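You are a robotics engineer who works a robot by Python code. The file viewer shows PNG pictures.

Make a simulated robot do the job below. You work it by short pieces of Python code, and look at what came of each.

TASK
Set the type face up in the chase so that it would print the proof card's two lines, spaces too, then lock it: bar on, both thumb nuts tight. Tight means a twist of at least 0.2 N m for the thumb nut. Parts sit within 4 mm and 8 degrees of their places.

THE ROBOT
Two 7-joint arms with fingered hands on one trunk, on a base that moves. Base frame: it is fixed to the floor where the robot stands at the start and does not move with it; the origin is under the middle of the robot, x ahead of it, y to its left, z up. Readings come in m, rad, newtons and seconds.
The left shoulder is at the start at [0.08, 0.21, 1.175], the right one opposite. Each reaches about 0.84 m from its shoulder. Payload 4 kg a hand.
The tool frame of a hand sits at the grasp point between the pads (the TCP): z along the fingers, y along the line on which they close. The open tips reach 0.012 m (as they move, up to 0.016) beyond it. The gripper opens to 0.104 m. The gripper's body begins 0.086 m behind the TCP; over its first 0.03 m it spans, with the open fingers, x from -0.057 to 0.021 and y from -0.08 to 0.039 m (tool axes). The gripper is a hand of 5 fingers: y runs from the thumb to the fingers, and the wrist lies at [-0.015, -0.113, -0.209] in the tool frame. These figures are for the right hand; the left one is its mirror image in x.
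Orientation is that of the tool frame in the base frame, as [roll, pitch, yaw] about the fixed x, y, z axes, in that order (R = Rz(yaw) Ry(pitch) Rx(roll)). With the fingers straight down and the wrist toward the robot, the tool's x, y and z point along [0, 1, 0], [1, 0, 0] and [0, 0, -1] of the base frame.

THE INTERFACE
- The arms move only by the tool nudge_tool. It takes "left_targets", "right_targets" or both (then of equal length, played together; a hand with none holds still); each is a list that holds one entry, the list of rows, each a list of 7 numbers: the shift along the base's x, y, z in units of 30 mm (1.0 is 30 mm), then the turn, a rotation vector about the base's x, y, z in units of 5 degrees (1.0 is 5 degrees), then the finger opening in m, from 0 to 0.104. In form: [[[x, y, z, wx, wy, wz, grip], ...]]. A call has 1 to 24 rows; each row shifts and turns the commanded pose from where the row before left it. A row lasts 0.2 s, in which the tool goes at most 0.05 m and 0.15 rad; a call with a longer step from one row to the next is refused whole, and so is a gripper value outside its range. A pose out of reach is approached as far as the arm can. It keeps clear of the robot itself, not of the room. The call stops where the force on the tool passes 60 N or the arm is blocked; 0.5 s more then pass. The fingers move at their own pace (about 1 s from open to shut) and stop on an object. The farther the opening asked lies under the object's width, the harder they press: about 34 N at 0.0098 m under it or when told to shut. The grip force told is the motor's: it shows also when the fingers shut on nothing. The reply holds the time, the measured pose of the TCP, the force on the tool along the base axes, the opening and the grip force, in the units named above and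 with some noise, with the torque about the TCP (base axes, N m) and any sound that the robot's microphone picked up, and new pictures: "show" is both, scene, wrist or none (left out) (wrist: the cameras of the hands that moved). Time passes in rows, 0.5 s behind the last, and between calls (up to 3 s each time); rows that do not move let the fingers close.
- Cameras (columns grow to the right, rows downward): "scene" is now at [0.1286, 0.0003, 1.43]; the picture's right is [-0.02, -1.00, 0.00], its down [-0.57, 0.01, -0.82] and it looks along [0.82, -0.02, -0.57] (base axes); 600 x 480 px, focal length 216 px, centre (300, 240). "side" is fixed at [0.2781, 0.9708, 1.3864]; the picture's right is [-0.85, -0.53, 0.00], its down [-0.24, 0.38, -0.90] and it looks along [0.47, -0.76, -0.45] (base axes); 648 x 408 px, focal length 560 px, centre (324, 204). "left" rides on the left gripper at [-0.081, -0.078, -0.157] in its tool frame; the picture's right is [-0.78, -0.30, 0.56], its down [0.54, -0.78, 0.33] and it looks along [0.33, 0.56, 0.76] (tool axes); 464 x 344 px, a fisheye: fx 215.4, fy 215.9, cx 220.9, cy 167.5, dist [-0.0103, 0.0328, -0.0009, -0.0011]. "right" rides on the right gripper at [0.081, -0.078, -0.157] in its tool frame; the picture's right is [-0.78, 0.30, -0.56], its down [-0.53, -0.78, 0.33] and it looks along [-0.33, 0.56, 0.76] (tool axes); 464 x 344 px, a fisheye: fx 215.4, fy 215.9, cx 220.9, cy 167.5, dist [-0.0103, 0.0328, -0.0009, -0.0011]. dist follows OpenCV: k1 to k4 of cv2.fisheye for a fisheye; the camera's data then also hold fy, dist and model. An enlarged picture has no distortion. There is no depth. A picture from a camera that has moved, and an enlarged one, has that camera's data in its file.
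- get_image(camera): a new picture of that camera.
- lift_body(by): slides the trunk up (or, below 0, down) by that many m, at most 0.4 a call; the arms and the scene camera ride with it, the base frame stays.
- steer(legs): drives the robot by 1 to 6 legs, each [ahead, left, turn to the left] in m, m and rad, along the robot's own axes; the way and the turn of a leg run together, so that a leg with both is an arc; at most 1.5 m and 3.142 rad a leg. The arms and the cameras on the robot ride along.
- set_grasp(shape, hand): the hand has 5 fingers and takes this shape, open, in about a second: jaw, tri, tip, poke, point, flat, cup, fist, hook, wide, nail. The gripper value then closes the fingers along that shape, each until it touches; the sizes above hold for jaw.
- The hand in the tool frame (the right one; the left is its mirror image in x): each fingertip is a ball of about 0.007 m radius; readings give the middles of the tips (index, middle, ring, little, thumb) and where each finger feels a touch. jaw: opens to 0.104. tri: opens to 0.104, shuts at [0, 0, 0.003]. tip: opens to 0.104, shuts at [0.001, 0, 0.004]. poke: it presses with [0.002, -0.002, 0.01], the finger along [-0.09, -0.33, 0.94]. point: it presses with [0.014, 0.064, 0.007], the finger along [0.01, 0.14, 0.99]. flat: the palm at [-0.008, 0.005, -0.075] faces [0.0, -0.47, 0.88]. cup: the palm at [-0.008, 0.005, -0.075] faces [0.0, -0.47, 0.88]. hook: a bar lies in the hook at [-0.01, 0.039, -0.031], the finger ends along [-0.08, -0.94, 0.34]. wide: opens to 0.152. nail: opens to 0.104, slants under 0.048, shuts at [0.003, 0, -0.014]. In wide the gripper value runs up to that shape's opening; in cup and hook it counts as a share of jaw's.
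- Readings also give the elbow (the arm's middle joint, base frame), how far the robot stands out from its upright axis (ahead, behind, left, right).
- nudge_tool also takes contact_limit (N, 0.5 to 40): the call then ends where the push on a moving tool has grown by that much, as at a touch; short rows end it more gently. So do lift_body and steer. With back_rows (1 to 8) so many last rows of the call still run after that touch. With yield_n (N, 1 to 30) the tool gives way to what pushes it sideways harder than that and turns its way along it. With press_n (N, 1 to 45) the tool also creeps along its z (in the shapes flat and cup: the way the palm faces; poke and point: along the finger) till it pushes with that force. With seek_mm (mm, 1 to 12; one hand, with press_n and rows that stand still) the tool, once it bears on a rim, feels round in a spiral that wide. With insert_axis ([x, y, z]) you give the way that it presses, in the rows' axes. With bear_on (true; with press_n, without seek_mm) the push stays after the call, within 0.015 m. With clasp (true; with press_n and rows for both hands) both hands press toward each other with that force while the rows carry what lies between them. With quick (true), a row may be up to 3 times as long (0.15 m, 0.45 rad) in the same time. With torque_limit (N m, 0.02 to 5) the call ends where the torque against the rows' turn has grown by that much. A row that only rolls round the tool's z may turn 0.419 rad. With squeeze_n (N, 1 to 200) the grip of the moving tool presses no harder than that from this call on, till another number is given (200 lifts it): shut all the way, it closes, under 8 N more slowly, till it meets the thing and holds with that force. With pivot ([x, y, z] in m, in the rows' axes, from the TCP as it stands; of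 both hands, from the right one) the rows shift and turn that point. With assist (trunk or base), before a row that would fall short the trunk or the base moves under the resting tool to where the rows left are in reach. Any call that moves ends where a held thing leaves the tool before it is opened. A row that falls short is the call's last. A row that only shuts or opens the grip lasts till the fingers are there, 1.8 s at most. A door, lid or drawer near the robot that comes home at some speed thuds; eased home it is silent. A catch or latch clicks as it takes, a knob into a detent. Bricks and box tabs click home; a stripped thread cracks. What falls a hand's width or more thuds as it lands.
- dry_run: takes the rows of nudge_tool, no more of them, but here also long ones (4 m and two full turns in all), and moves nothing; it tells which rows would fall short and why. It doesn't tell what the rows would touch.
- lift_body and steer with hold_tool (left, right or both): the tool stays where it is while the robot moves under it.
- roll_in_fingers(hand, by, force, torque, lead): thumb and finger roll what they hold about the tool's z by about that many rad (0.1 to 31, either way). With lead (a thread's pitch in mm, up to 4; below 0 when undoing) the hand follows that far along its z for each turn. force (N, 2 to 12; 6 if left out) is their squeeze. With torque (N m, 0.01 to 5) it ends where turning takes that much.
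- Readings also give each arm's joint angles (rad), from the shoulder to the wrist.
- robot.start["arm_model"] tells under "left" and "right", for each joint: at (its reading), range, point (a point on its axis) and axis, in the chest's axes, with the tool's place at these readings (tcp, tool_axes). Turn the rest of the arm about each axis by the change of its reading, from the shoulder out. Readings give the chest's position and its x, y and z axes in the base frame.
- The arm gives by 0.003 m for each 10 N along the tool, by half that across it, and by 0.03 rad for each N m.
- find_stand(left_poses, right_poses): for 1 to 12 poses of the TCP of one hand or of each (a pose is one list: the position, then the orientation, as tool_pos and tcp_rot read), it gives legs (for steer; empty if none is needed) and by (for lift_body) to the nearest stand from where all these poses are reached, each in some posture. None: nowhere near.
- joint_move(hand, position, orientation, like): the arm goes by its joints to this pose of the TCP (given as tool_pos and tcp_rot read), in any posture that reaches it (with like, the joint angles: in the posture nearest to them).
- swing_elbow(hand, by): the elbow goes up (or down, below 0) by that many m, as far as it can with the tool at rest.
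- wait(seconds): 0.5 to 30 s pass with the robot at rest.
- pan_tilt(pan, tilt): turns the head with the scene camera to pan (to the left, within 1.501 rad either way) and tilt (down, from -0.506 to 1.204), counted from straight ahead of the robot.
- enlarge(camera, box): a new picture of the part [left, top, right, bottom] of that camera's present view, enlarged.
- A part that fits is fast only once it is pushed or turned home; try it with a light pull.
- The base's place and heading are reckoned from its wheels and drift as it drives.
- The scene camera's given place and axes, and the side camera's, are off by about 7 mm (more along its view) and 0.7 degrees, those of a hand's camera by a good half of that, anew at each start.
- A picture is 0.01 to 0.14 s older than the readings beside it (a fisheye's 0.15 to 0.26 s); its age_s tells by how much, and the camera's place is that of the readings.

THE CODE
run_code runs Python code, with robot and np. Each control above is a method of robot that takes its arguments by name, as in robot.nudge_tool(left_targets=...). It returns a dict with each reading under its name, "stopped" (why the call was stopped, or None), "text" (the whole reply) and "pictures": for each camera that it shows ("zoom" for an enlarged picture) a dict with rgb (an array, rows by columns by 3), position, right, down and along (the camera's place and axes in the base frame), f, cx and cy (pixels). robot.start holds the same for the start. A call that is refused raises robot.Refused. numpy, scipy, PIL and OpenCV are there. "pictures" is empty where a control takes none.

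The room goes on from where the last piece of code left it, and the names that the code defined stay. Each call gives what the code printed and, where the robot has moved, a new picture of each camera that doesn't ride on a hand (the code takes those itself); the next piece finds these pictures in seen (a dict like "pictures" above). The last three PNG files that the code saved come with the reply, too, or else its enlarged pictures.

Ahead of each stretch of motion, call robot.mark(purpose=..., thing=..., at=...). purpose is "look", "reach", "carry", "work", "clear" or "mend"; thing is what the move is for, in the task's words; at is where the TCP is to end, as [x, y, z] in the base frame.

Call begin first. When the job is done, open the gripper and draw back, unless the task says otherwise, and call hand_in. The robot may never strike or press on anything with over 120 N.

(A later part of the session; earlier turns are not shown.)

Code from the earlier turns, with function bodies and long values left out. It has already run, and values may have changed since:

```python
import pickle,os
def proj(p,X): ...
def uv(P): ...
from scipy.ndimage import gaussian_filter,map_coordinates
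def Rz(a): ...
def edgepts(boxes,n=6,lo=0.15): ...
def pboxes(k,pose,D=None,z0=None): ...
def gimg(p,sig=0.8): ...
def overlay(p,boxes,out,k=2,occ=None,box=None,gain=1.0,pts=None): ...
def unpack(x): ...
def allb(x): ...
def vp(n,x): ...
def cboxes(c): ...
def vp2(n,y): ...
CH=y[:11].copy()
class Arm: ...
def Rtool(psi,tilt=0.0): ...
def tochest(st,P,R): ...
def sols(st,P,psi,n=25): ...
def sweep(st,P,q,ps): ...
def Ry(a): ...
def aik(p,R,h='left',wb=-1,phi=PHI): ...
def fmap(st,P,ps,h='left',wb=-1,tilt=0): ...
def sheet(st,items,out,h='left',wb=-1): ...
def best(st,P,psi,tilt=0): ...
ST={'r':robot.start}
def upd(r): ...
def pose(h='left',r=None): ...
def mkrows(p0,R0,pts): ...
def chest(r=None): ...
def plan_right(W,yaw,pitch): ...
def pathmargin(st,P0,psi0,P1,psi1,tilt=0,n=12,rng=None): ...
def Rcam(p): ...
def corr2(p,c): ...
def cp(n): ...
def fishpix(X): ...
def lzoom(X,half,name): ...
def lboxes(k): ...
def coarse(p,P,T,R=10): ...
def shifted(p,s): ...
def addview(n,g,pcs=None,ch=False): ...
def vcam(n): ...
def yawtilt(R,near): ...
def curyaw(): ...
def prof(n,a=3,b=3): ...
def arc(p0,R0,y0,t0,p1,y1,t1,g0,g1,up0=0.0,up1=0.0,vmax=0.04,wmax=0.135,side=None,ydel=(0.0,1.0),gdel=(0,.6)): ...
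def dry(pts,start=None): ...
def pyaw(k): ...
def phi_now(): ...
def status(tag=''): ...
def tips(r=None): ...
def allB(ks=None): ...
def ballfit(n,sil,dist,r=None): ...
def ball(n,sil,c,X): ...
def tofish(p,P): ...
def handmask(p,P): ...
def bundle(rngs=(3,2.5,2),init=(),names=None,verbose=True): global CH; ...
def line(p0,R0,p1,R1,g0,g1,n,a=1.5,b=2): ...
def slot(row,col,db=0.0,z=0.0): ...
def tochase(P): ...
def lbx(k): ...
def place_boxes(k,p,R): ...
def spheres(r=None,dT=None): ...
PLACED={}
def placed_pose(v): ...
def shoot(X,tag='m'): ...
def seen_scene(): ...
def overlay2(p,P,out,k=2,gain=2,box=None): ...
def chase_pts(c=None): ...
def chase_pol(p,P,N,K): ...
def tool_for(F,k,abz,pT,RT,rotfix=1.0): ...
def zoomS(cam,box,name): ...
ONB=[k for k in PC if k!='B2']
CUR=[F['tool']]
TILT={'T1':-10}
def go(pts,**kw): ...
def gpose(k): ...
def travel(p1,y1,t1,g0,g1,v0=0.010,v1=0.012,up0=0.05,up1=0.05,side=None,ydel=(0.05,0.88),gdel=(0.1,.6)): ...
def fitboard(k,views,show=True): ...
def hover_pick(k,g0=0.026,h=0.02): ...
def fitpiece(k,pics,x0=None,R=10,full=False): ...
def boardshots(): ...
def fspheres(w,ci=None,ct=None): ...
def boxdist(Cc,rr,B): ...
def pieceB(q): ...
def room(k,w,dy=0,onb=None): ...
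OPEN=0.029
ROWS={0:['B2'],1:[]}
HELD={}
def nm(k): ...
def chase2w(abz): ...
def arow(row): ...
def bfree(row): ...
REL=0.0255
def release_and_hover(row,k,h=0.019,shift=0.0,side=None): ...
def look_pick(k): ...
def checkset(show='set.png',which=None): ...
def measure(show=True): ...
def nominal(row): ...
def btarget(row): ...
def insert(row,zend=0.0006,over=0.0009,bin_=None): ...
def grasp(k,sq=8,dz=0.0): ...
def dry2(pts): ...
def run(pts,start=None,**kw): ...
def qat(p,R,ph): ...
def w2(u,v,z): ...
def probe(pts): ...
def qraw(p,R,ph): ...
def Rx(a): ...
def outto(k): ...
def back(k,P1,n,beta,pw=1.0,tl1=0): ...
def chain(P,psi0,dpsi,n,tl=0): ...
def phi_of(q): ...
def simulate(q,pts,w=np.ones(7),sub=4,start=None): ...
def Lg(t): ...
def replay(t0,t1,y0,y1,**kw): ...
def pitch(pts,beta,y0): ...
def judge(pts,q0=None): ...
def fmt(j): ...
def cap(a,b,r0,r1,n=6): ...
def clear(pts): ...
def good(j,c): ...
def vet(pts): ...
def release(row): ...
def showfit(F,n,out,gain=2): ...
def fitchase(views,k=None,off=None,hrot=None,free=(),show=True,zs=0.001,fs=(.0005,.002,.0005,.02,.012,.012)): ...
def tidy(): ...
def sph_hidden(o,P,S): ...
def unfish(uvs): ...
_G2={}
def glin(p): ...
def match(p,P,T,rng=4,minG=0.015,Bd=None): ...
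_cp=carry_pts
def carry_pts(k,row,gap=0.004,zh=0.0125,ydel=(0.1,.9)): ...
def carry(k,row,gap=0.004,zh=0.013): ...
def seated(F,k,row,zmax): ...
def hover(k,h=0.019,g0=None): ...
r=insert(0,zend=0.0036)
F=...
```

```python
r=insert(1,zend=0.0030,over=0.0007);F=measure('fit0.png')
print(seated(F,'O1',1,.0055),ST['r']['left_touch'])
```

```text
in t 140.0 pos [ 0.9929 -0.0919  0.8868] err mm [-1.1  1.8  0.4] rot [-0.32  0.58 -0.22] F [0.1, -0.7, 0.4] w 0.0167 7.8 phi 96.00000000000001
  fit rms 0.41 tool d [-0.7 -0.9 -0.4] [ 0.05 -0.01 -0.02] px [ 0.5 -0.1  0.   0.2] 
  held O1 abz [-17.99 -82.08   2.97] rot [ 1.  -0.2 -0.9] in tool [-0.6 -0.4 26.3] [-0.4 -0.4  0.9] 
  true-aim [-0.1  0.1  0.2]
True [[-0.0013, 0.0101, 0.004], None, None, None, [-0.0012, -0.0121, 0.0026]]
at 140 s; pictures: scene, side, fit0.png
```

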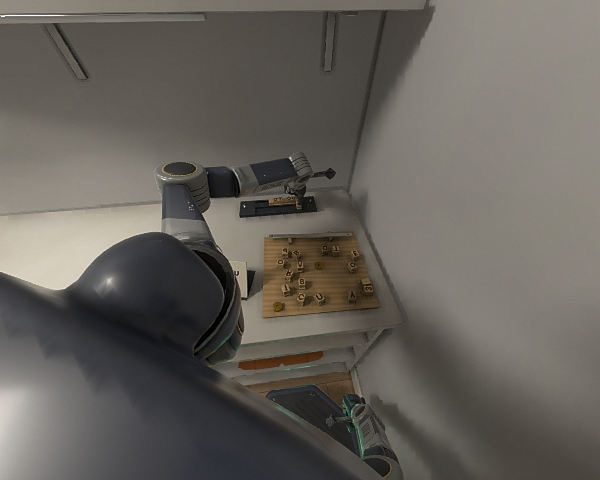

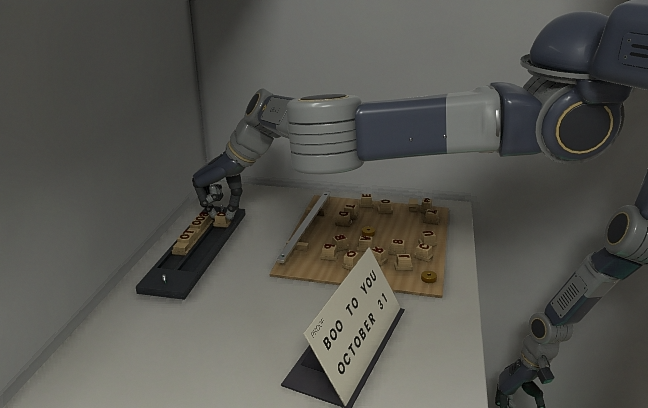

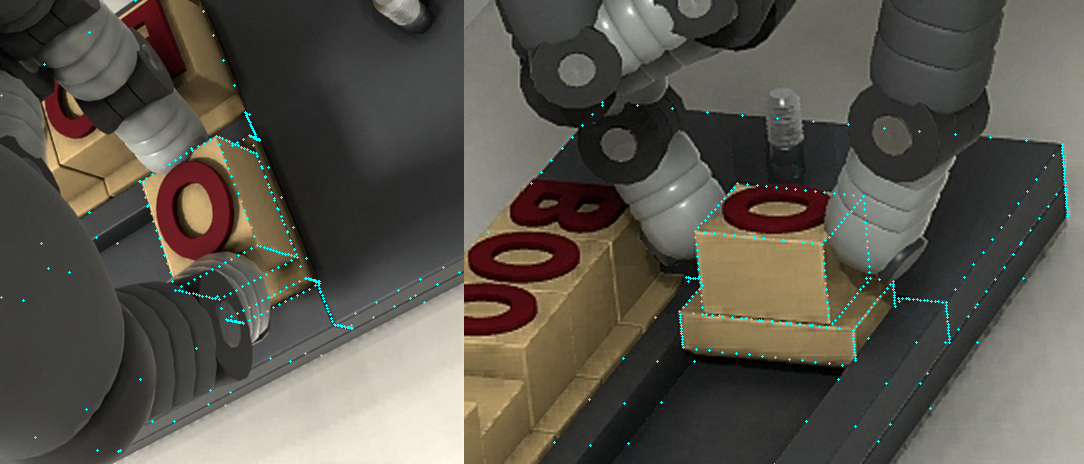

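```python
def release(row,w=None):
    kk=HELD['k'];T0=ST['aim'][:2];CUR[0]=T0
    PLACED[kk]=np.array([arow(row),nominal(row),0,0,0,0]);ROWS[row].append(kk);HELD['k']=None
    robot.mark(purpose='clear',thing=nm(kk),at=(T0[0]+[0,0,.02]).tolist())
    r=go([(*T0,w or REL)]);print('  released',r['left_gripper_width'],np.array(r['left_fingertips'])[[0,4]].tolist(),r.get('left_touch'),r['left_wrist_force']);return r
def checkrel(kk,show='rel.png'):
    vs=shoot(CUR[0][0]-[0,0,.012]);F=fitchase(vs,None,free=[kk],show=show,fs=(.001,.002,.003,.03,.06,.06))
    for n in vs:os.remove(n+'.png')
    v=PLACED[kk];return abs(v[2])<.001 and np.abs(v[3:]).max()<.04
r=release(1,0.0235);print(checkrel('O1'))
```

```text
released 0.021 [[-0.0002, 0.0177, 0.0047], [0.0003, -0.0206, 0.0032]] [[-0.0023, 0.025, 0.0056], None, None, None, None] [-0.9, -0.3, 0.4]
  fit rms 0.36 tool d [-1.  -0.7 -0.7] [0.09 0.03 0.  ] px [ 0.4 -0.1 -0.1  0.1] 
  set O1 [-18.53 -81.36  -0.02] [-0.2 -0.1 -0.1] 
True
at 141 s; pictures: scene, side, rel.png
```

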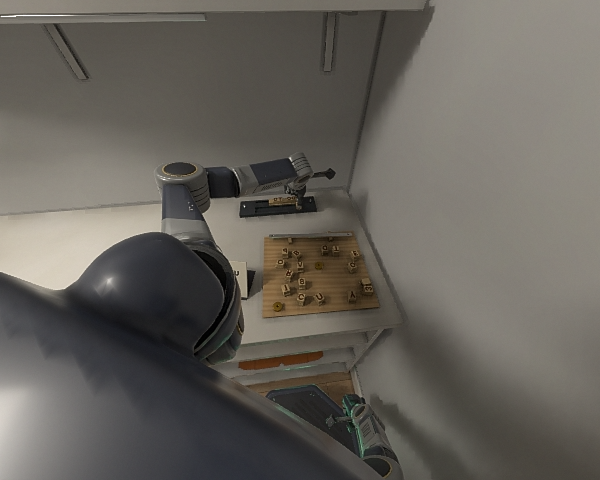

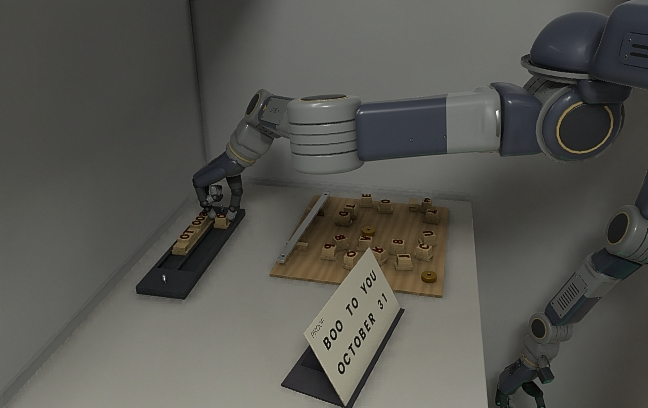

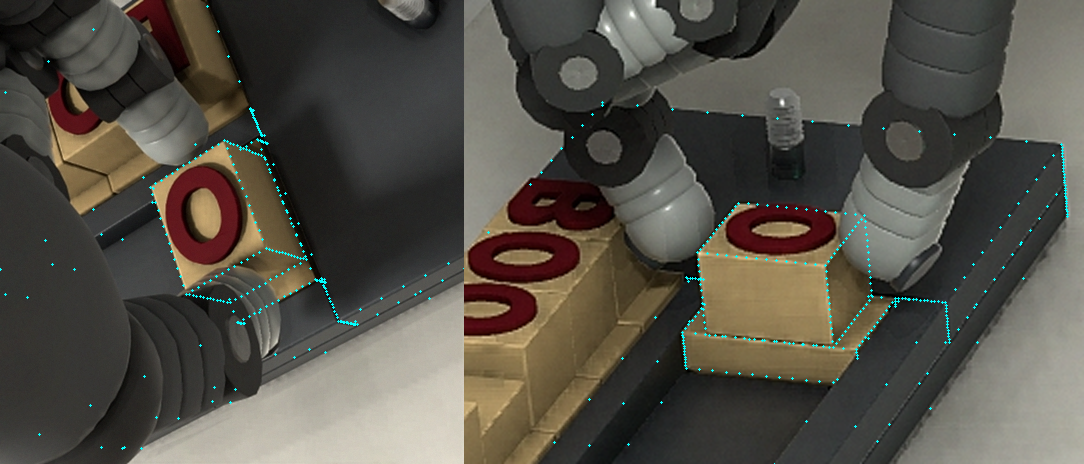

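```python
def hover(k,h=0.019,g0=None,nud=0.0):
    p1,R1=gpose(k);z=np.array([0,0,1.]);tl=np.radians(TILT.get(k,0));g0=g0 or REL
    for yd in((0.05,0.88),(0.1,.95),(.08,.8)):
        pts=travel(p1+z*(h+.010),pyaw(k),tl,g0,g0,v0=.012,v1=0,up1=0.025,ydel=yd)
        pts[0]=(pts[0][0]+Rz(CH[2])[:,0]*nud,pts[0][1],g0)
        pts=[(p,R,g0 if i<3 else OPEN) for i,(p,R,g) in enumerate(pts)]+[(p1+z*(h+d),R1,OPEN) for d in(.002,0,0,0)]
        ok,d=vet(pts+[(p1,R1,OPEN)]);print(k,d)
        if ok:break
    else:return False
    robot.mark(purpose='reach',thing=nm(k),at=p1.tolist());r=go(pts);status('hover '+k)
    return look_pick(k) and not r['stopped']
def insert(row,zend=0.0006,over=0.0008,bin_=None,da=0.0):
    k=HELD['k'];F=HELD['F'];T0=F['tool'];a=arow(row);bf=bfree(row);bt=min(btarget(row),bf)-over;b1=bf+0.0010 if bin_ is None else bin_
    zm=max(0.0045,zend+.0005)
    way=[(a,b1+.0002,0.0094),(a,b1,0.0070),(a,b1-.0002,zm),(a+da/2,(b1+bt)/2-.0005,(zm+zend)/2),(a+da,bt,zend+.0002),(a+da,bt,zend)]
    pts=[(*tool_for(F,k,w,*T0,rotfix=.8),0) for w in way];pts.append(pts[-1])
    r=go(pts,contact_limit=5);status('in');HELD['off']=F['x'][10:13];HELD['hrot']=F['x'][13:16]
    return r
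def frontz(): return float(np.clip(0.0298-HELD['F']['x'][12],0.003,0.0048))
if hover('C',g0=0.0235,nud=-0.0015):
    checkset(which=['O1'])
    if grasp('C',dz=0.0006):F=carry('C',1,gap=0.005)
```

```text
C phi 78..96 end 81 q6 0.88 ez 1.10 dq 0.20 mar 0.14 [0.101 0.107 0.054]
hover C t 148.9 pos [ 0.6    -0.058   0.8996] err mm [-0.3  0.8  1.6] rot [-0.02 -0.43 -0.04] F [0.8, 0.1, 1.0] w 0.0281 0.0 phi 92.0
  board fit rms 0.55 1011 cam d [ 0.7  1.2 -0.5] [0.16 0.11 0.1 ] true-aim [ 0.2  0.9 -0.3] [ 0.16 -0.37  0.08]
  piece C moved mm [-0.1 -0. ] -0.5 rms 0.53 127
  tips [[0.0004, 0.0218, 0.0038], [0.0002, -0.0231, 0.0033]]
grasp t 150.7 pos [ 0.5991 -0.0596  0.8801] err mm [-1.6 -0.9  0.5] rot [-0.05  0.21  0.07] F [0.5, 0.4, -0.9] w 0.0173 8.1 phi 88.0
  touch [[-0.0004, 0.0089, 0.0038], None, None, None, [0.0001, -0.0135, 0.0029]]
  off [-0.5 -1.3 23. ]
  carry phi 88..123 end 123 q6 0.58 ez 1.13 dq 0.24 mar 0.27 [0.111 0.137 0.052]
  carry phi 88..116 end 114 q6 0.59 ez 1.13 dq 0.25 mar 0.28 [0.111 0.137 0.052]
carried t 159.0 pos [ 0.9945 -0.0694  0.8936] err mm [0.8 0.5 0.2] rot [-0.15  0.23 -0.25] F [1.4, -0.2, -0.3] w 0.0167 7.8 phi 108.0
  fit rms 0.42 tool d [-0.2 -1.3  0.1] [ 0.13 -0.02  0.01] px [ 0.4 -0.  -0.   0.1] 
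  held C abz [-17.54 -58.51  11.13] rot [-1.6  0.6 -0.3] in tool [-0.4 -0.5 24.7] [ 0.5 -1.7  0.1] 
  set O1 [-18.42 -81.18  -0.03] [0.2 0.4 0.2] 
  true-aim [ 0.1 -0.3 -0.2]
at 159 s; pictures: scene, side, board.png, set.png, fit.png
```

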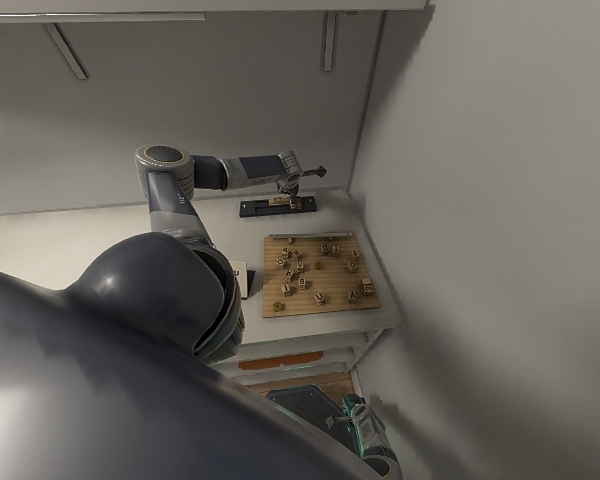

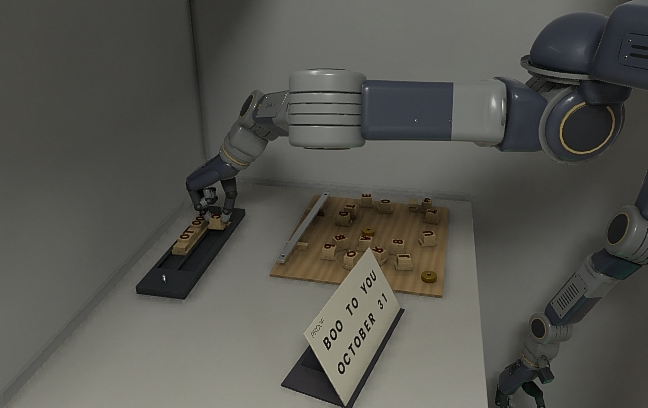

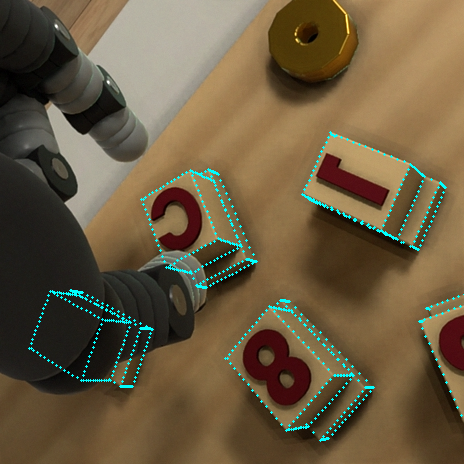

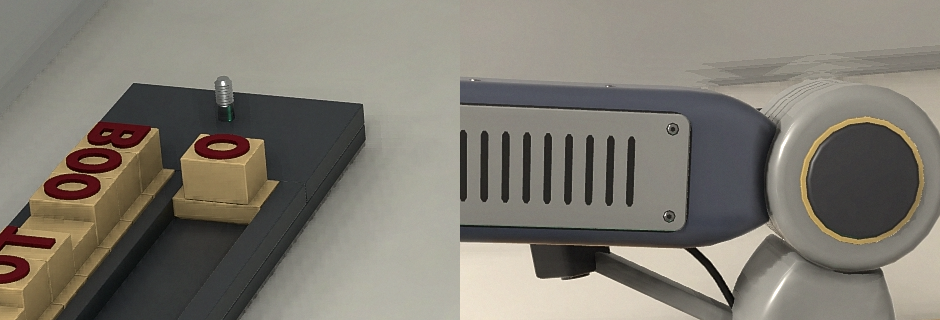

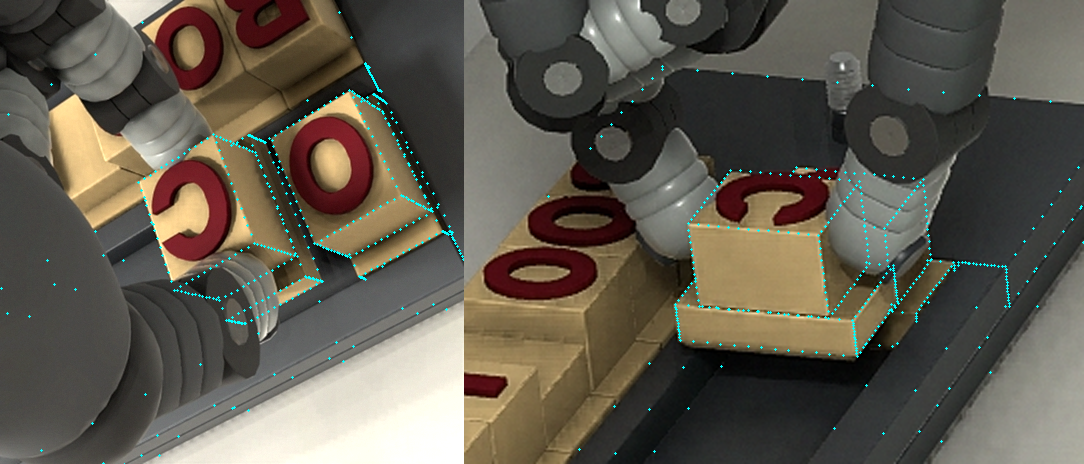

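```python
def choose(cands):
    sc=[]
    for i,pts in enumerate(cands):
        j=judge(pts);c=clear(pts[::2]+pts[-1:]);sc.append((not good(j,c),max(0,j['pmax']-102)+max(0,j['pend']-98)+max(0,76-j['pmin'])+i*.5,i,fmt(j)+' '+str(c)))
    for bad,s,i,d in sorted(sc):
        ok,t=dry2(cands[i]);print('  path',i,d,'' if ok else t)
        if bad:return None
        if ok:return cands[i]
def carry(k,row,gap=0.0045,zh=0.013):
    C_=[carry_pts(k,row,gap,zh,ydel=yd) for yd in((0.1,.9),(0.08,.8),(0.08,.7),(0.08,.6),(0.06,.5))]
    pts=choose([c[0] for c in C_])
    if pts is None:return None
    robot.mark(purpose='carry',thing=nm(k),at=C_[0][1].tolist());r=go(pts);status('carried')
    if k in ONB:ONB.remove(k)
    if r['stopped'] or r['left_gripper_width']<.012:return None
    tidy();return measure()
def hover(k,h=0.019,g0=None,nud=0.0):
    p1,R1=gpose(k);z=np.array([0,0,1.]);tl=np.radians(TILT.get(k,0));g0=g0 or REL;C_=[]
    for yd in((0.05,0.88),(0.1,.95),(.08,.8),(.05,.7)):
        pts=travel(p1+z*(h+.010),pyaw(k),tl,g0,g0,v0=.012,v1=0,up1=0.025,ydel=yd)
        pts[0]=(pts[0][0]+Rz(CH[2])[:,0]*nud,pts[0][1],g0)
        C_.append([(p,R,g0 if i<3 else OPEN) for i,(p,R,g) in enumerate(pts)]+[(p1+z*(h+d),R1,OPEN) for d in(.002,0,0,0)]+[(p1,R1,OPEN)])
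    pts=choose(C_)
    if pts is None:return False
    robot.mark(purpose='reach',thing=nm(k),at=p1.tolist());r=go(pts[:-1]);status('hover '+k)
    return look_pick(k) and not r['stopped']
def front_set():
    k=HELD['k'];r=insert(1,zend=frontz(),da=-0.0005);F=measure(False)
    if r['stopped'] or not seated(F,k,1,.0058):print('not seated');return False
    release(1,0.0235);return checkrel(k)
def front_next(k,dz=0.0007):
    return hover(k,g0=0.0235,nud=-0.0015) and grasp(k,dz=dz) and carry(k,1) is not None
ok=front_set();print(ok)
if ok:print(front_next('T2'))
```

```text
in t 161.2 pos [ 0.993  -0.0755  0.888 ] err mm [0.2 1.6 1.1] rot [-0.15  0.03  0.24] F [2.2, 0.3, 0.6] w 0.0167 8.0 phi 108.0
  fit rms 0.44 tool d [-0.5 -0.2 -0.2] [0.11 0.01 0.03] px [ 0.4 -0.1  0.   0.1] 
  held C abz [-18.63 -62.96   5.27] rot [ 3.1 -0.9  0.5] in tool [ 0.6 -0.1 24.4] [-0.5  1.7 -0.3] 
  set O1 [-18.48 -81.47   0.1 ] [0.3 1.2 0.3] 
  true-aim [-0.5  0.8  0.2]
  released 0.0234 [[0.0004, 0.0189, 0.0033], [0.0002, -0.0206, 0.0028]] None [0.3, 0.5, 0.2]
  fit rms 0.37 tool d [-0.4 -0.2 -0.7] [-0.1   0.01 -0.03] px [ 0.3 -0.   0.   0.1] 
  set C [-18.13 -63.16   0.03] [ 0.9  1.4 -0.1] 
True
  path 0 phi 81..107 end 85 q6 0.78 ez 1.12 dq 0.21 mar 0.13 [0.201 0.053 0.055] 
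hover T2 t 169.9 pos [ 0.7537 -0.1902  0.8996] err mm [-0.3 -0.8  1.6] rot [-0.09 -0.12  0.34] F [1.0, -0.8, 0.2] w 0.0284 0.2 phi 88.0
  board fit rms 0.71 408 cam d [1.3 2.  0. ] [ 0.   -0.05  0.07] true-aim [-1.3  2.  -1. ] [-0.1  -0.07  0.34]
  piece T2 moved mm [-0. -0.] -0.1 rms 0.67 120
  tips [[0.0008, 0.022, 0.0039], [-0.0001, -0.0221, 0.0028]]
grasp t 172.2 pos [ 0.7568 -0.1912  0.8813] err mm [ 1.4 -1.   1.6] rot [-0.16 -0.07 -0.24] F [0.2, -0.5, -0.2] w 0.0203 7.2 phi 84.0
  touch [[-0.0002, 0.0105, 0.0042], None, None, None, [-0.0001, -0.0108, 0.0026]]
  off [-0.5  0.1 23.1]
  path 4 phi 80..99 end 98 q6 0.81 ez 1.12 dq 0.23 mar 0.14 [0.184 0.053 0.054] 
carried t 180.1 pos [ 0.9929 -0.0541  0.8933] err mm [ 1.5 -1.8 -0.2] rot [-0.2  -0.11 -0.2 ] F [-0.5, 0.6, -0.2] w 0.0185 8.2 phi 100.0
  fit rms 0.46 tool d [ 1.2 -0.8  0.1] [ 0.26 -0.29  0.11] px [ 0.7 -0.2 -0.2  0.2] 
  held T2 abz [-17.98 -43.25  10.93] rot [-0.5  2.  -0.2] in tool [-0.5 -0.3 25.5] [ 2.4 -0.5 -0.1] 
  set C [-18.28 -63.98   0.1 ] [0.2 0.8 0.2] 
  true-aim [ 1.4 -2.2  0.3]
True
at 180 s; pictures: scene, side, rel.png, board.png, fit.png
```

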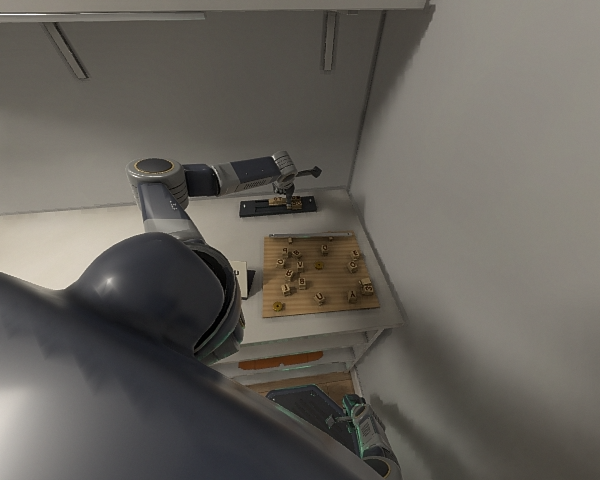

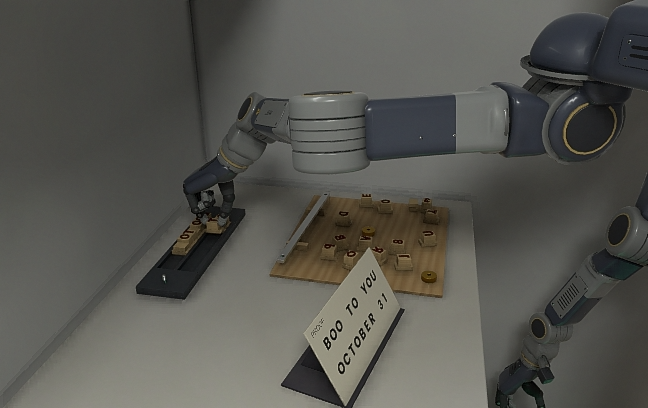

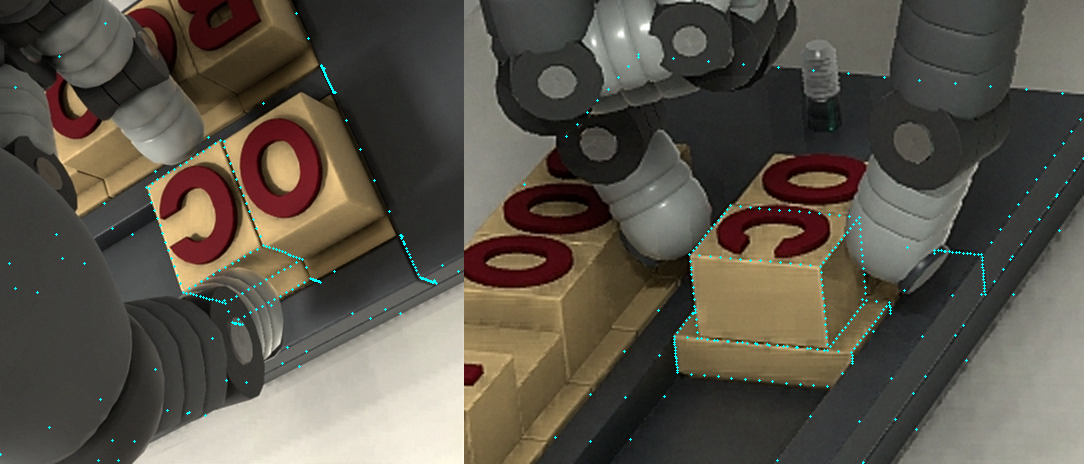

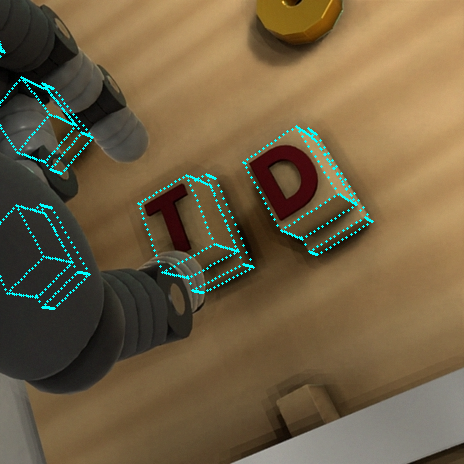

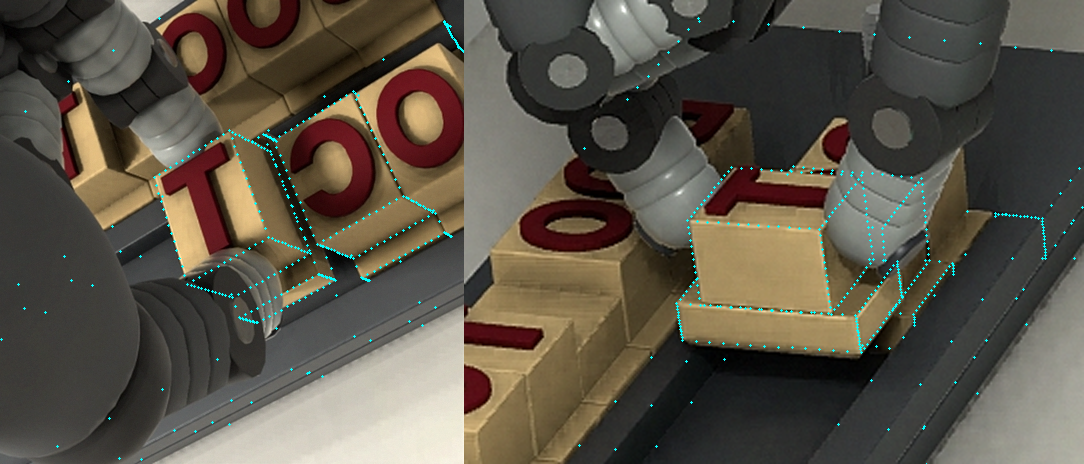

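```python
ok=front_set();print(ok)
if ok and hover('O2',g0=0.0235,nud=-0.0015):
    checkset(which=['T2'])
    if grasp('O2',dz=0.0005):F=carry('O2',1)
```

```text
in t 181.7 pos [ 0.9917 -0.0569  0.8866] err mm [ 0.1  1.5 -0.6] rot [-0.58  0.38 -0.06] F [1.0, 0.3, 0.1] w 0.0204 7.5 phi 100.0
  fit rms 0.40 tool d [ 0.1 -0.2 -0.4] [ 0.13 -0.04  0.18] px [ 0.2  0.1 -0.  -0. ] 
  held T2 abz [-18.58 -45.48   5.28] rot [ 1.6 -1.6  0.8] in tool [ 0.2  0.5 25. ] [ 0.   1.3 -1. ] 
  set C [-18.11 -64.15   0.28] [ 0.   0.7 -0.3] 
  true-aim [-0.7  0.6  0.4]
  released 0.0224 [[0.0004, 0.0175, 0.0038], [-0.0004, -0.0179, 0.0034]] [[-0.0004, 0.0103, 0.0041], None, None, None, [-0.0002, -0.0113, 0.0038]] [-0.5, 0.0, 0.7]
  fit rms 0.41 tool d [-0.3 -0.6  0. ] [0.05 0.08 0.15] px [ 0.2  0.  -0.1  0.1] 
  set T2 [-16.45 -47.2   -1.47] [-0.  -8.3 -1.1] 
False
at 183 s; pictures: scene, side, rel.png
```

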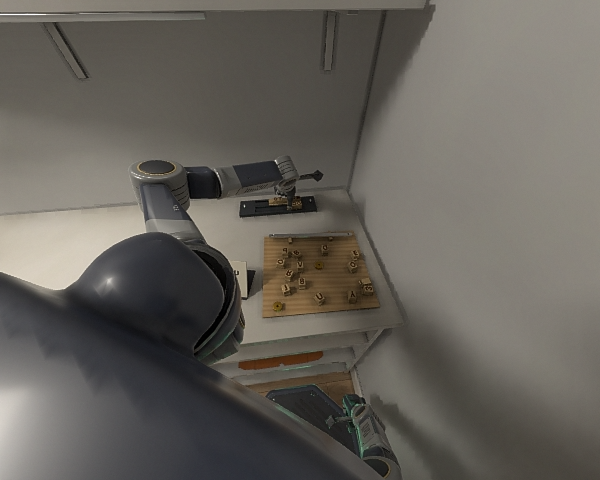

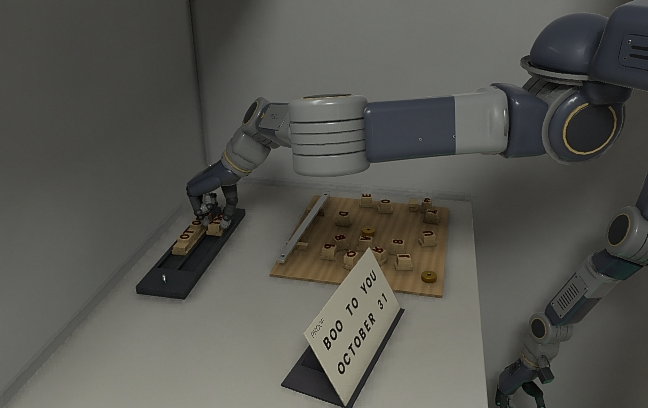

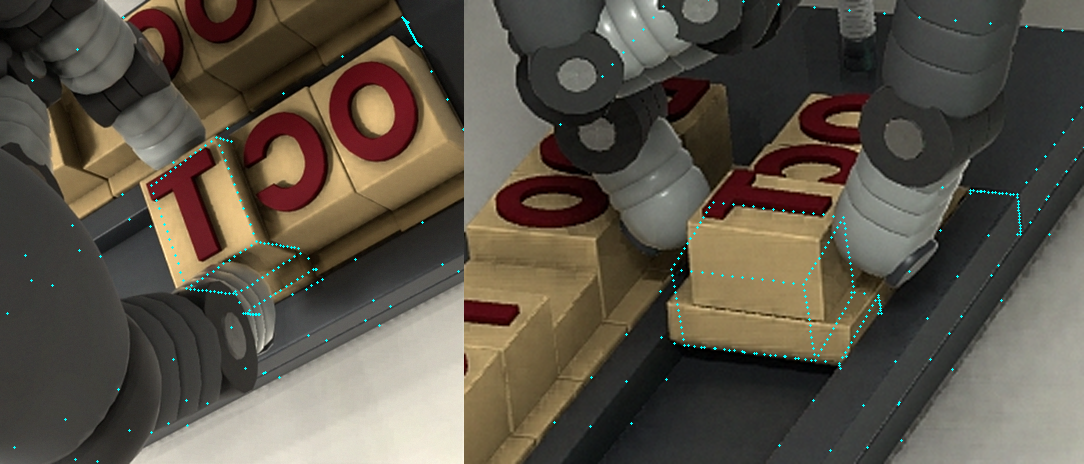

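```python
def reopen(k,w):
    row=0 if k in ROWS[0] else 1;PLACED[k]=np.array([arow(row),-0.0823+0.018*ROWS[row].index(k),0,0,0,0])
    r=go([(*CUR[0],w)]);print('  released',r['left_gripper_width'],np.array(r['left_fingertips'])[[0,4]].tolist(),r.get('left_touch'),r['left_wrist_force']);return checkrel(k)
print(reopen('T2',0.0266))
```

```text
released 0.0255 [[-0.0004, 0.019, 0.0044], [-0.0004, -0.02, 0.0032]] None [0.4, 0.1, -0.6]
  fit rms 0.37 tool d [-0.1 -0.4 -0.4] [ 0.08 -0.    0.16] px [ 0.3 -0.  -0.1  0.1] 
  set T2 [-18.34 -45.56  -0.04] [ 0.6 -0.2  0.1] 
True
at 183 s; pictures: scene, side, rel.png
```

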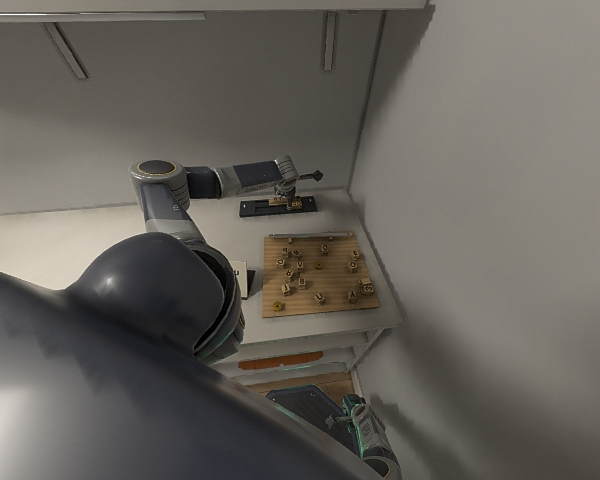

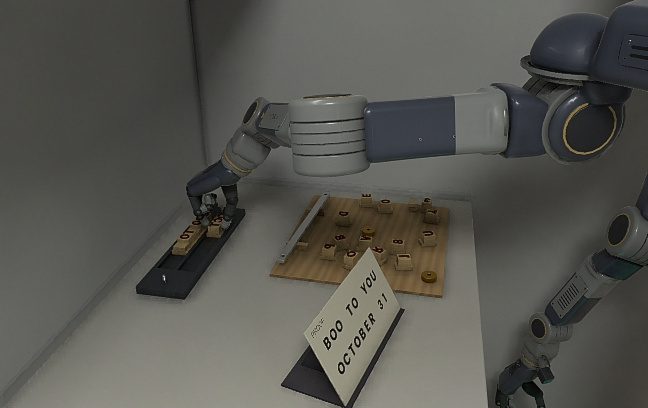

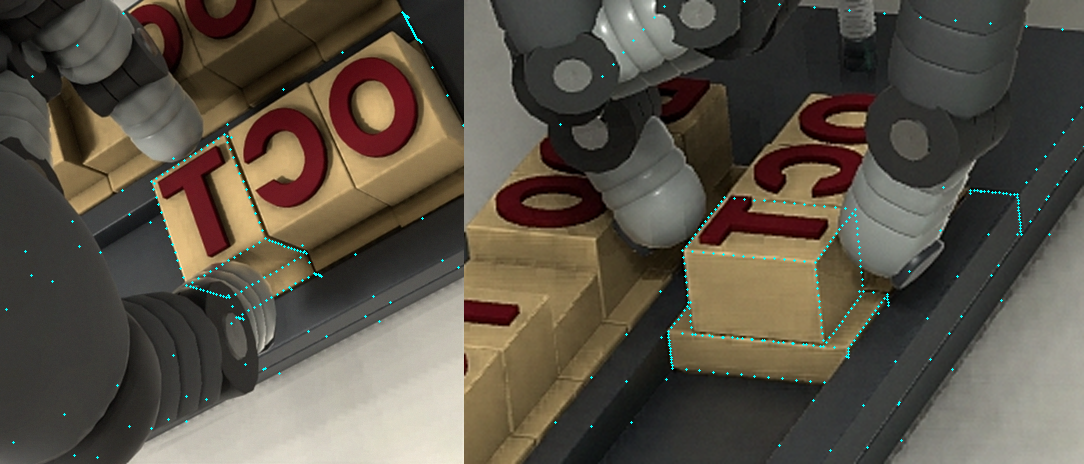

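```python
def front_set():
    k=HELD['k'];r=insert(1,zend=frontz(),da=-0.0004);F=measure(False)
    if r['stopped'] or not seated(F,k,1,.0058):print('not seated');return False
    release(1,0.0255);return checkrel(k)
ok=hover('O2',g0=0.0266,nud=-0.001)
if ok:
    checkset(which=['T2'])
    ok=grasp('O2',dz=0.0005) and carry('O2',1) is not None
    if ok:
        F=HELD['F'];ok=F['rms']<.55 and np.abs(F['x'][:3]).max()<.002
        if ok:print(front_set())
```

```text
path 0 phi 80..100 end 81 q6 0.82 ez 1.10 dq 0.19 mar 0.40 [0.185 0.034 0.057] 
hover O2 t 189.8 pos [ 0.6881 -0.2261  0.8984] err mm [0.4 0.5 0.4] rot [ 0.56 -0.    0.25] F [0.7, -0.8, -0.5] w 0.0309 0.0 phi 84.0
  board fit rms 0.68 1036 cam d [ 0.9  0.6 -0.6] [-0.01 -0.13  0.12] true-aim [-0.7  2.1  0.2] [ 0.34 -0.11  0.22]
  piece O2 moved mm [-0.1 -0. ] -1.0 rms 0.66 128
  tips [[-0.0005, 0.0218, 0.0037], [0.0002, -0.0236, 0.003]]
grasp t 191.9 pos [ 0.6878 -0.2278  0.8799] err mm [ 0.1 -1.6  0.4] rot [-0.06 -0.22 -0.38] F [0.1, 0.7, -0.2] w 0.0198 8.4 phi 84.0
  touch [[-0.0001, 0.0102, 0.0043], None, None, None, [0.0005, -0.0129, 0.0026]]
  off [-0.5 -0.6 22.9]
  path 2 phi 80..97 end 96 q6 0.83 ez 1.11 dq 0.19 mar 0.43 [0.188 0.034 0.053] 
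carried t 199.1 pos [ 0.9929 -0.0346  0.8939] err mm [ 0.5 -0.1  0.6] rot [-0.12  0.48  0.03] F [0.7, -0.4, 0.3] w 0.0201 8.1 phi 100.0
  fit rms 0.43 tool d [ 0.1 -0.3  0.3] [-0.11 -0.06  0.03] px [ 0.1  0.1 -0.1 -0. ] 
  held O2 abz [-17.29 -26.43  11.32] rot [-1.6  0.6  0.8] in tool [-2.2  0.3 23.8] [ 0.2 -1.6 -0.7] 
  set T2 [-18.1  -45.49  -0.51] [ 0.2 -0.3  0.3] 
  true-aim [ 0.9 -1.4 -0.8]
in t 200.7 pos [ 0.991  -0.037   0.8884] err mm [-0.9  1.8  2.4] rot [0.05 0.16 0.03] F [-0.2, 1.3, 2.6] w 0.0205 8.0 phi 100.0
  fit rms 0.41 tool d [ 0.8 -1.1  0.1] [ 0.19 -0.04  0.11] px [ 0.3 -0.1 -0.1  0.1] 
  held O2 abz [-20.12 -27.06   7.35] rot [-0.   2.7 -1.8] in tool [-1.  -0.3 23.3] [ 2.6 -1.4  1.4] 
  set T2 [-18.17 -45.48  -0.42] [ 0.1 -0.   0.4] 
  true-aim [-0.9  0.2  2. ]
not seated
False
at 201 s; pictures: scene, side, board.png, set.png, fit.png
```

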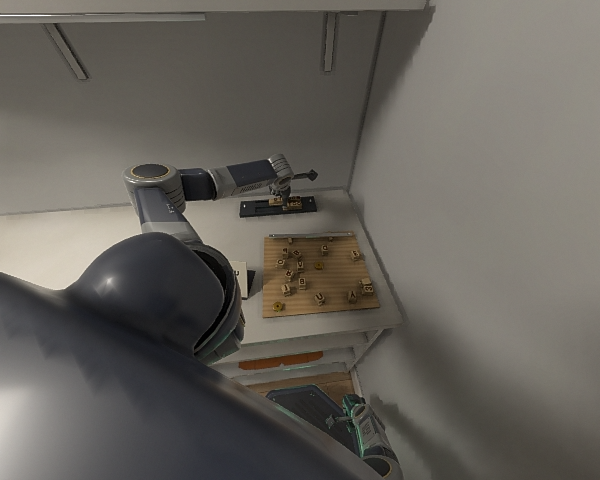

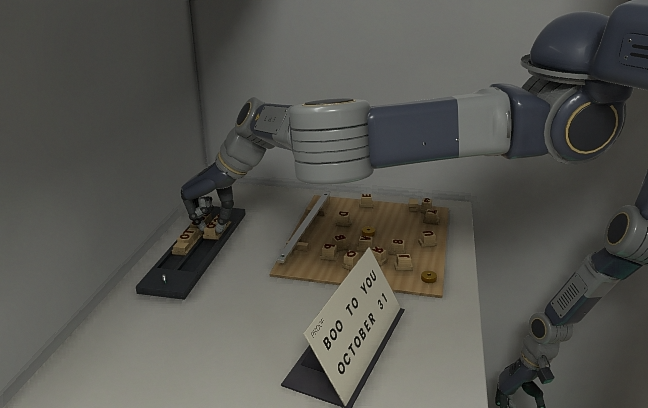

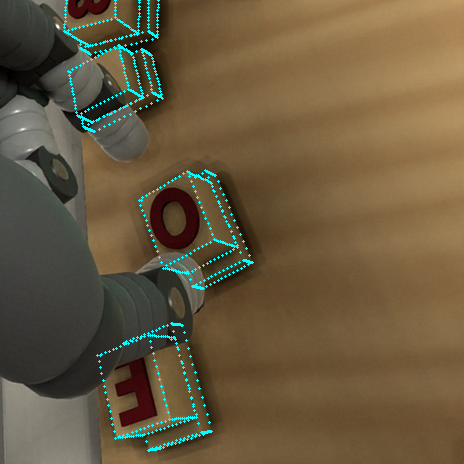

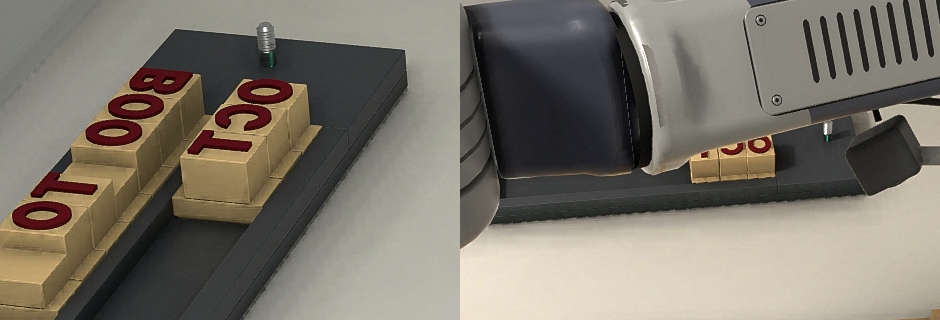

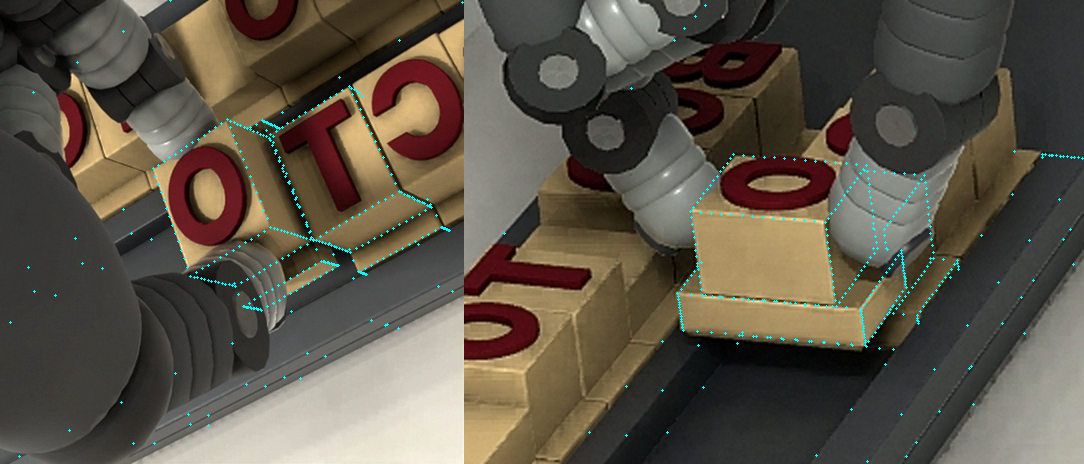

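```python
def recentre(row,z=0.0092,gap=0.0012):
    k=HELD['k'];F=HELD['F'];T0=F['tool'];st=(np.r_[T0[0][:2],min(ST['aim'][0][2],T0[0][2])],T0[1]);CUR[0]=st
    p1,R1=tool_for(F,k,(arow(row),bfree(row)+gap,z),*T0,rotfix=.6)
    robot.mark(purpose='mend',thing=nm(k),at=p1.tolist())
    r=go([(np.r_[(st[0][:2]*.7+p1[:2]*.3),p1[2]],T0[1],0),(p1,R1,0),(p1,R1,0),(p1,R1,0),(p1,R1,0)]);status('recentred');HELD['off']=F['x'][10:13];HELD['hrot']=F['x'][13:16]
    return measure()
F=recentre(1)
```

```text
recentred t 201.8 pos [ 0.9914 -0.036   0.8927] err mm [-0.9  1.6  2.8] rot [ 0.14 -0.   -0.38] F [-0.1, 0.4, 0.4] w 0.0206 7.8 phi 100.0
  fit rms 0.41 tool d [ 0.5 -1.5  0.4] [ 0.05 -0.2   0.05] px [ 0.3 -0.  -0.1  0. ] 
  held O2 abz [-17.97 -27.24  10.18] rot [ 0.6 -0.1  0.3] in tool [-1.2 -0.1 23.5] [ 1.8 -0.9  0.1] 
  set T2 [-17.82 -45.43  -0.85] [-0.4 -0.1  0.5] 
  true-aim [ 0.2 -0.6  1.2]
at 202 s; pictures: scene, side, fit.png
```

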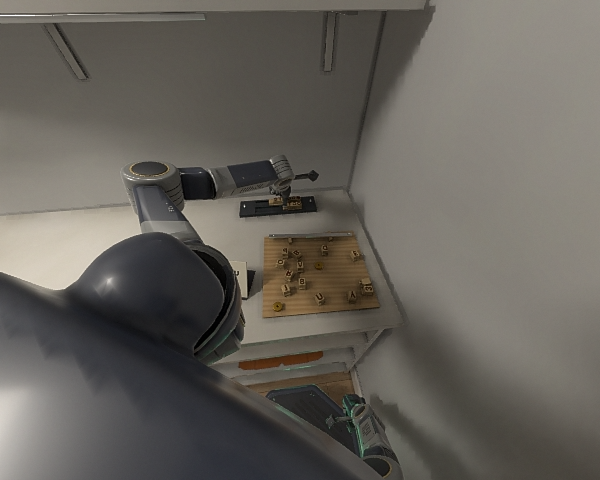

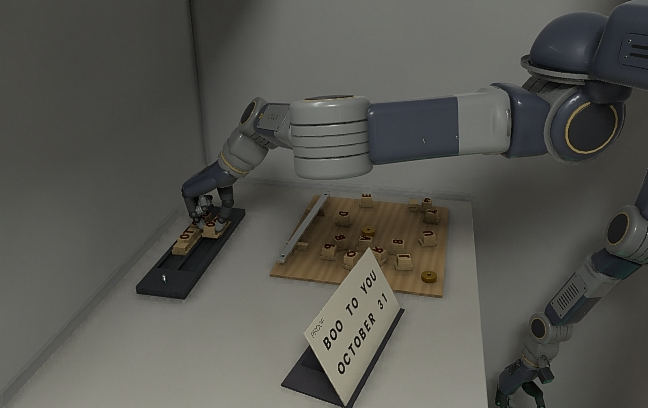

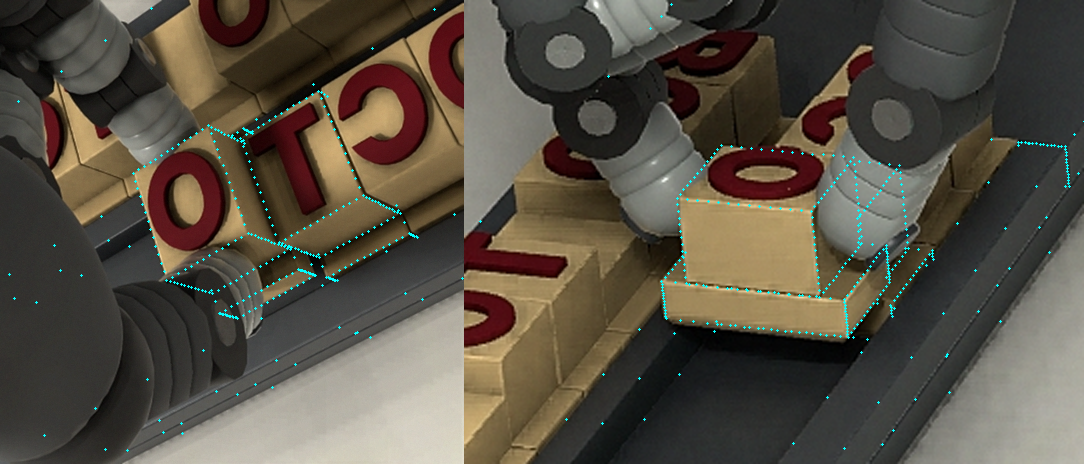

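```python
def insert(row,zend=0.0006,over=0.0008,bin_=None,da=0.0):
    k=HELD['k'];F=HELD['F'];T0=F['tool'];a=arow(row)+(0.0003 if row else 0);bf=bfree(row);bt=min(btarget(row),bf)-over;b1=bf+0.0010 if bin_ is None else bin_
    zm=max(0.0045,zend+.0005)
    way=[(a,b1+.0002,0.0094),(a,b1,0.0070),(a,b1-.0002,zm),(a+da/2,(b1+bt)/2-.0005,(zm+zend)/2),(a+da,bt,zend+.0002),(a+da,bt,zend)]
    pts=[(*tool_for(F,k,w,*T0,rotfix=.8),0) for w in way];pts.append(pts[-1])
    robot.mark(purpose='carry',thing=nm(k),at=pts[-1][0].tolist())
    r=go(pts,contact_limit=5);status('in');HELD['off']=F['x'][10:13];HELD['hrot']=F['x'][13:16]
    return r
def front_set(z=None,bin_=None,over=0.0008):
    k=HELD['k'];r=insert(1,zend=z or frontz(),da=-0.0005,bin_=bin_,over=over);F=measure('fit0.png')
    if r['stopped'] or not seated(F,k,1,.0058):print('not seated');return False
    release(1,0.0255);return checkrel(k)
ok=front_set(0.0025,bfree(1)+0.0005);print(ok)
if ok and hover('B1',nud=-0.001):
    checkset(which=['O2'])
    if grasp('B1',dz=0.0008):F=carry('B1',1,gap=0.005)
```

```text
in t 203.6 pos [ 0.9918 -0.0394  0.8842] err mm [0.5 0.7 0.8] rot [0.02 0.09 0.29] F [-0.2, 1.0, -0.4] w 0.021 8.3 phi 100.0
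  fit rms 0.41 tool d [ 0.3 -0.7  0.4] [ 0.02 -0.03  0.04] px [ 0.2 -0.1  0.   0. ] 
  held O2 abz [-18.31 -28.13   2.65] rot [ 0.5 -0.2  1.1] in tool [-1.1 -0.2 23.3] [ 1.4 -0.6 -0.6] 
  set T2 [-18.13 -46.58  -0.02] [ 0.4 -0.1 -0.5] 
  true-aim [ 0.2  0.7 -0. ]
  released 0.0249 [[0.0004, 0.0184, 0.0042], [0.0, -0.0184, 0.0013]] None [0.2, -0.4, -1.0]
  fit rms 0.41 tool d [ 0.1 -0.3  0.4] [0.01 0.11 0.1 ] px [ 0.2 -0.1 -0.1  0.1] 
  set O2 [-18.21 -27.93   0.33] [ 1.6 -1.5 -0.5] 
True
  path 0 phi 80..99 end 81 q6 0.81 ez 1.10 dq 0.21 mar 0.43 [0.094 0.163 0.057] 
hover B1 t 210.0 pos [ 0.753  -0.0622  0.898 ] err mm [ 0.9  0.2 -0. ] rot [-0.11 -0.    0.06] F [0.5, 0.3, 0.2] w 0.0297 0.1 phi 80.0
  board fit rms 0.63 1523 cam d [ 1.1  1.5 -0. ] [-0.03  0.01  0.02] true-aim [0.1 1.7 0.2] [-0.08  0.04  0.03]
  piece B1 moved mm [-0.   0.1] -0.5 rms 0.57 125
  tips [[0.0005, 0.0223, 0.0037], [-0.0001, -0.0229, 0.0029]]
grasp t 212.2 pos [ 0.7533 -0.0623  0.8802] err mm [ 0.6 -1.   0.4] rot [-0.11 -0.    0.06] F [-0.2, 0.3, -0.4] w 0.0189 7.7 phi 80.0
  touch [[-0.0004, 0.0105, 0.0038], None, None, None, [0.0002, -0.0107, 0.0037]]
  off [-0.5  0.5 23.2]
  path 1 phi 80..97 end 97 q6 0.84 ez 1.10 dq 0.20 mar 0.33 [0.103 0.19  0.055] 
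carried t 218.3 pos [ 0.9914 -0.017   0.8914] err mm [ 0.4 -0.7 -2.2] rot [-0.18  0.15  0.09] F [-0.8, 0.8, 0.7] w 0.0189 7.9 phi 100.0
  fit rms 0.49 tool d [1.3 0.8 1. ] [-0.02 -0.26  0.21] px [ 0.5 -0.5 -0.   0. ] 
  held B1 abz [-18.66  -8.11  11.55] rot [-2.7  2.9  1.5] in tool [-2.  -0.2 24. ] [ 3.  -2.6 -1.4] 
  set S2 [18.52 25.76 -0.39] [ 0.6  0.2 -0.6] 
  set O2 [-18.12 -27.91  -0.16] [ 0.8  1.  -0. ] 
  true-aim [ 0.8 -1.4 -0.6]
at 218 s; pictures: scene, side, board.png, set.png, fit.png
```

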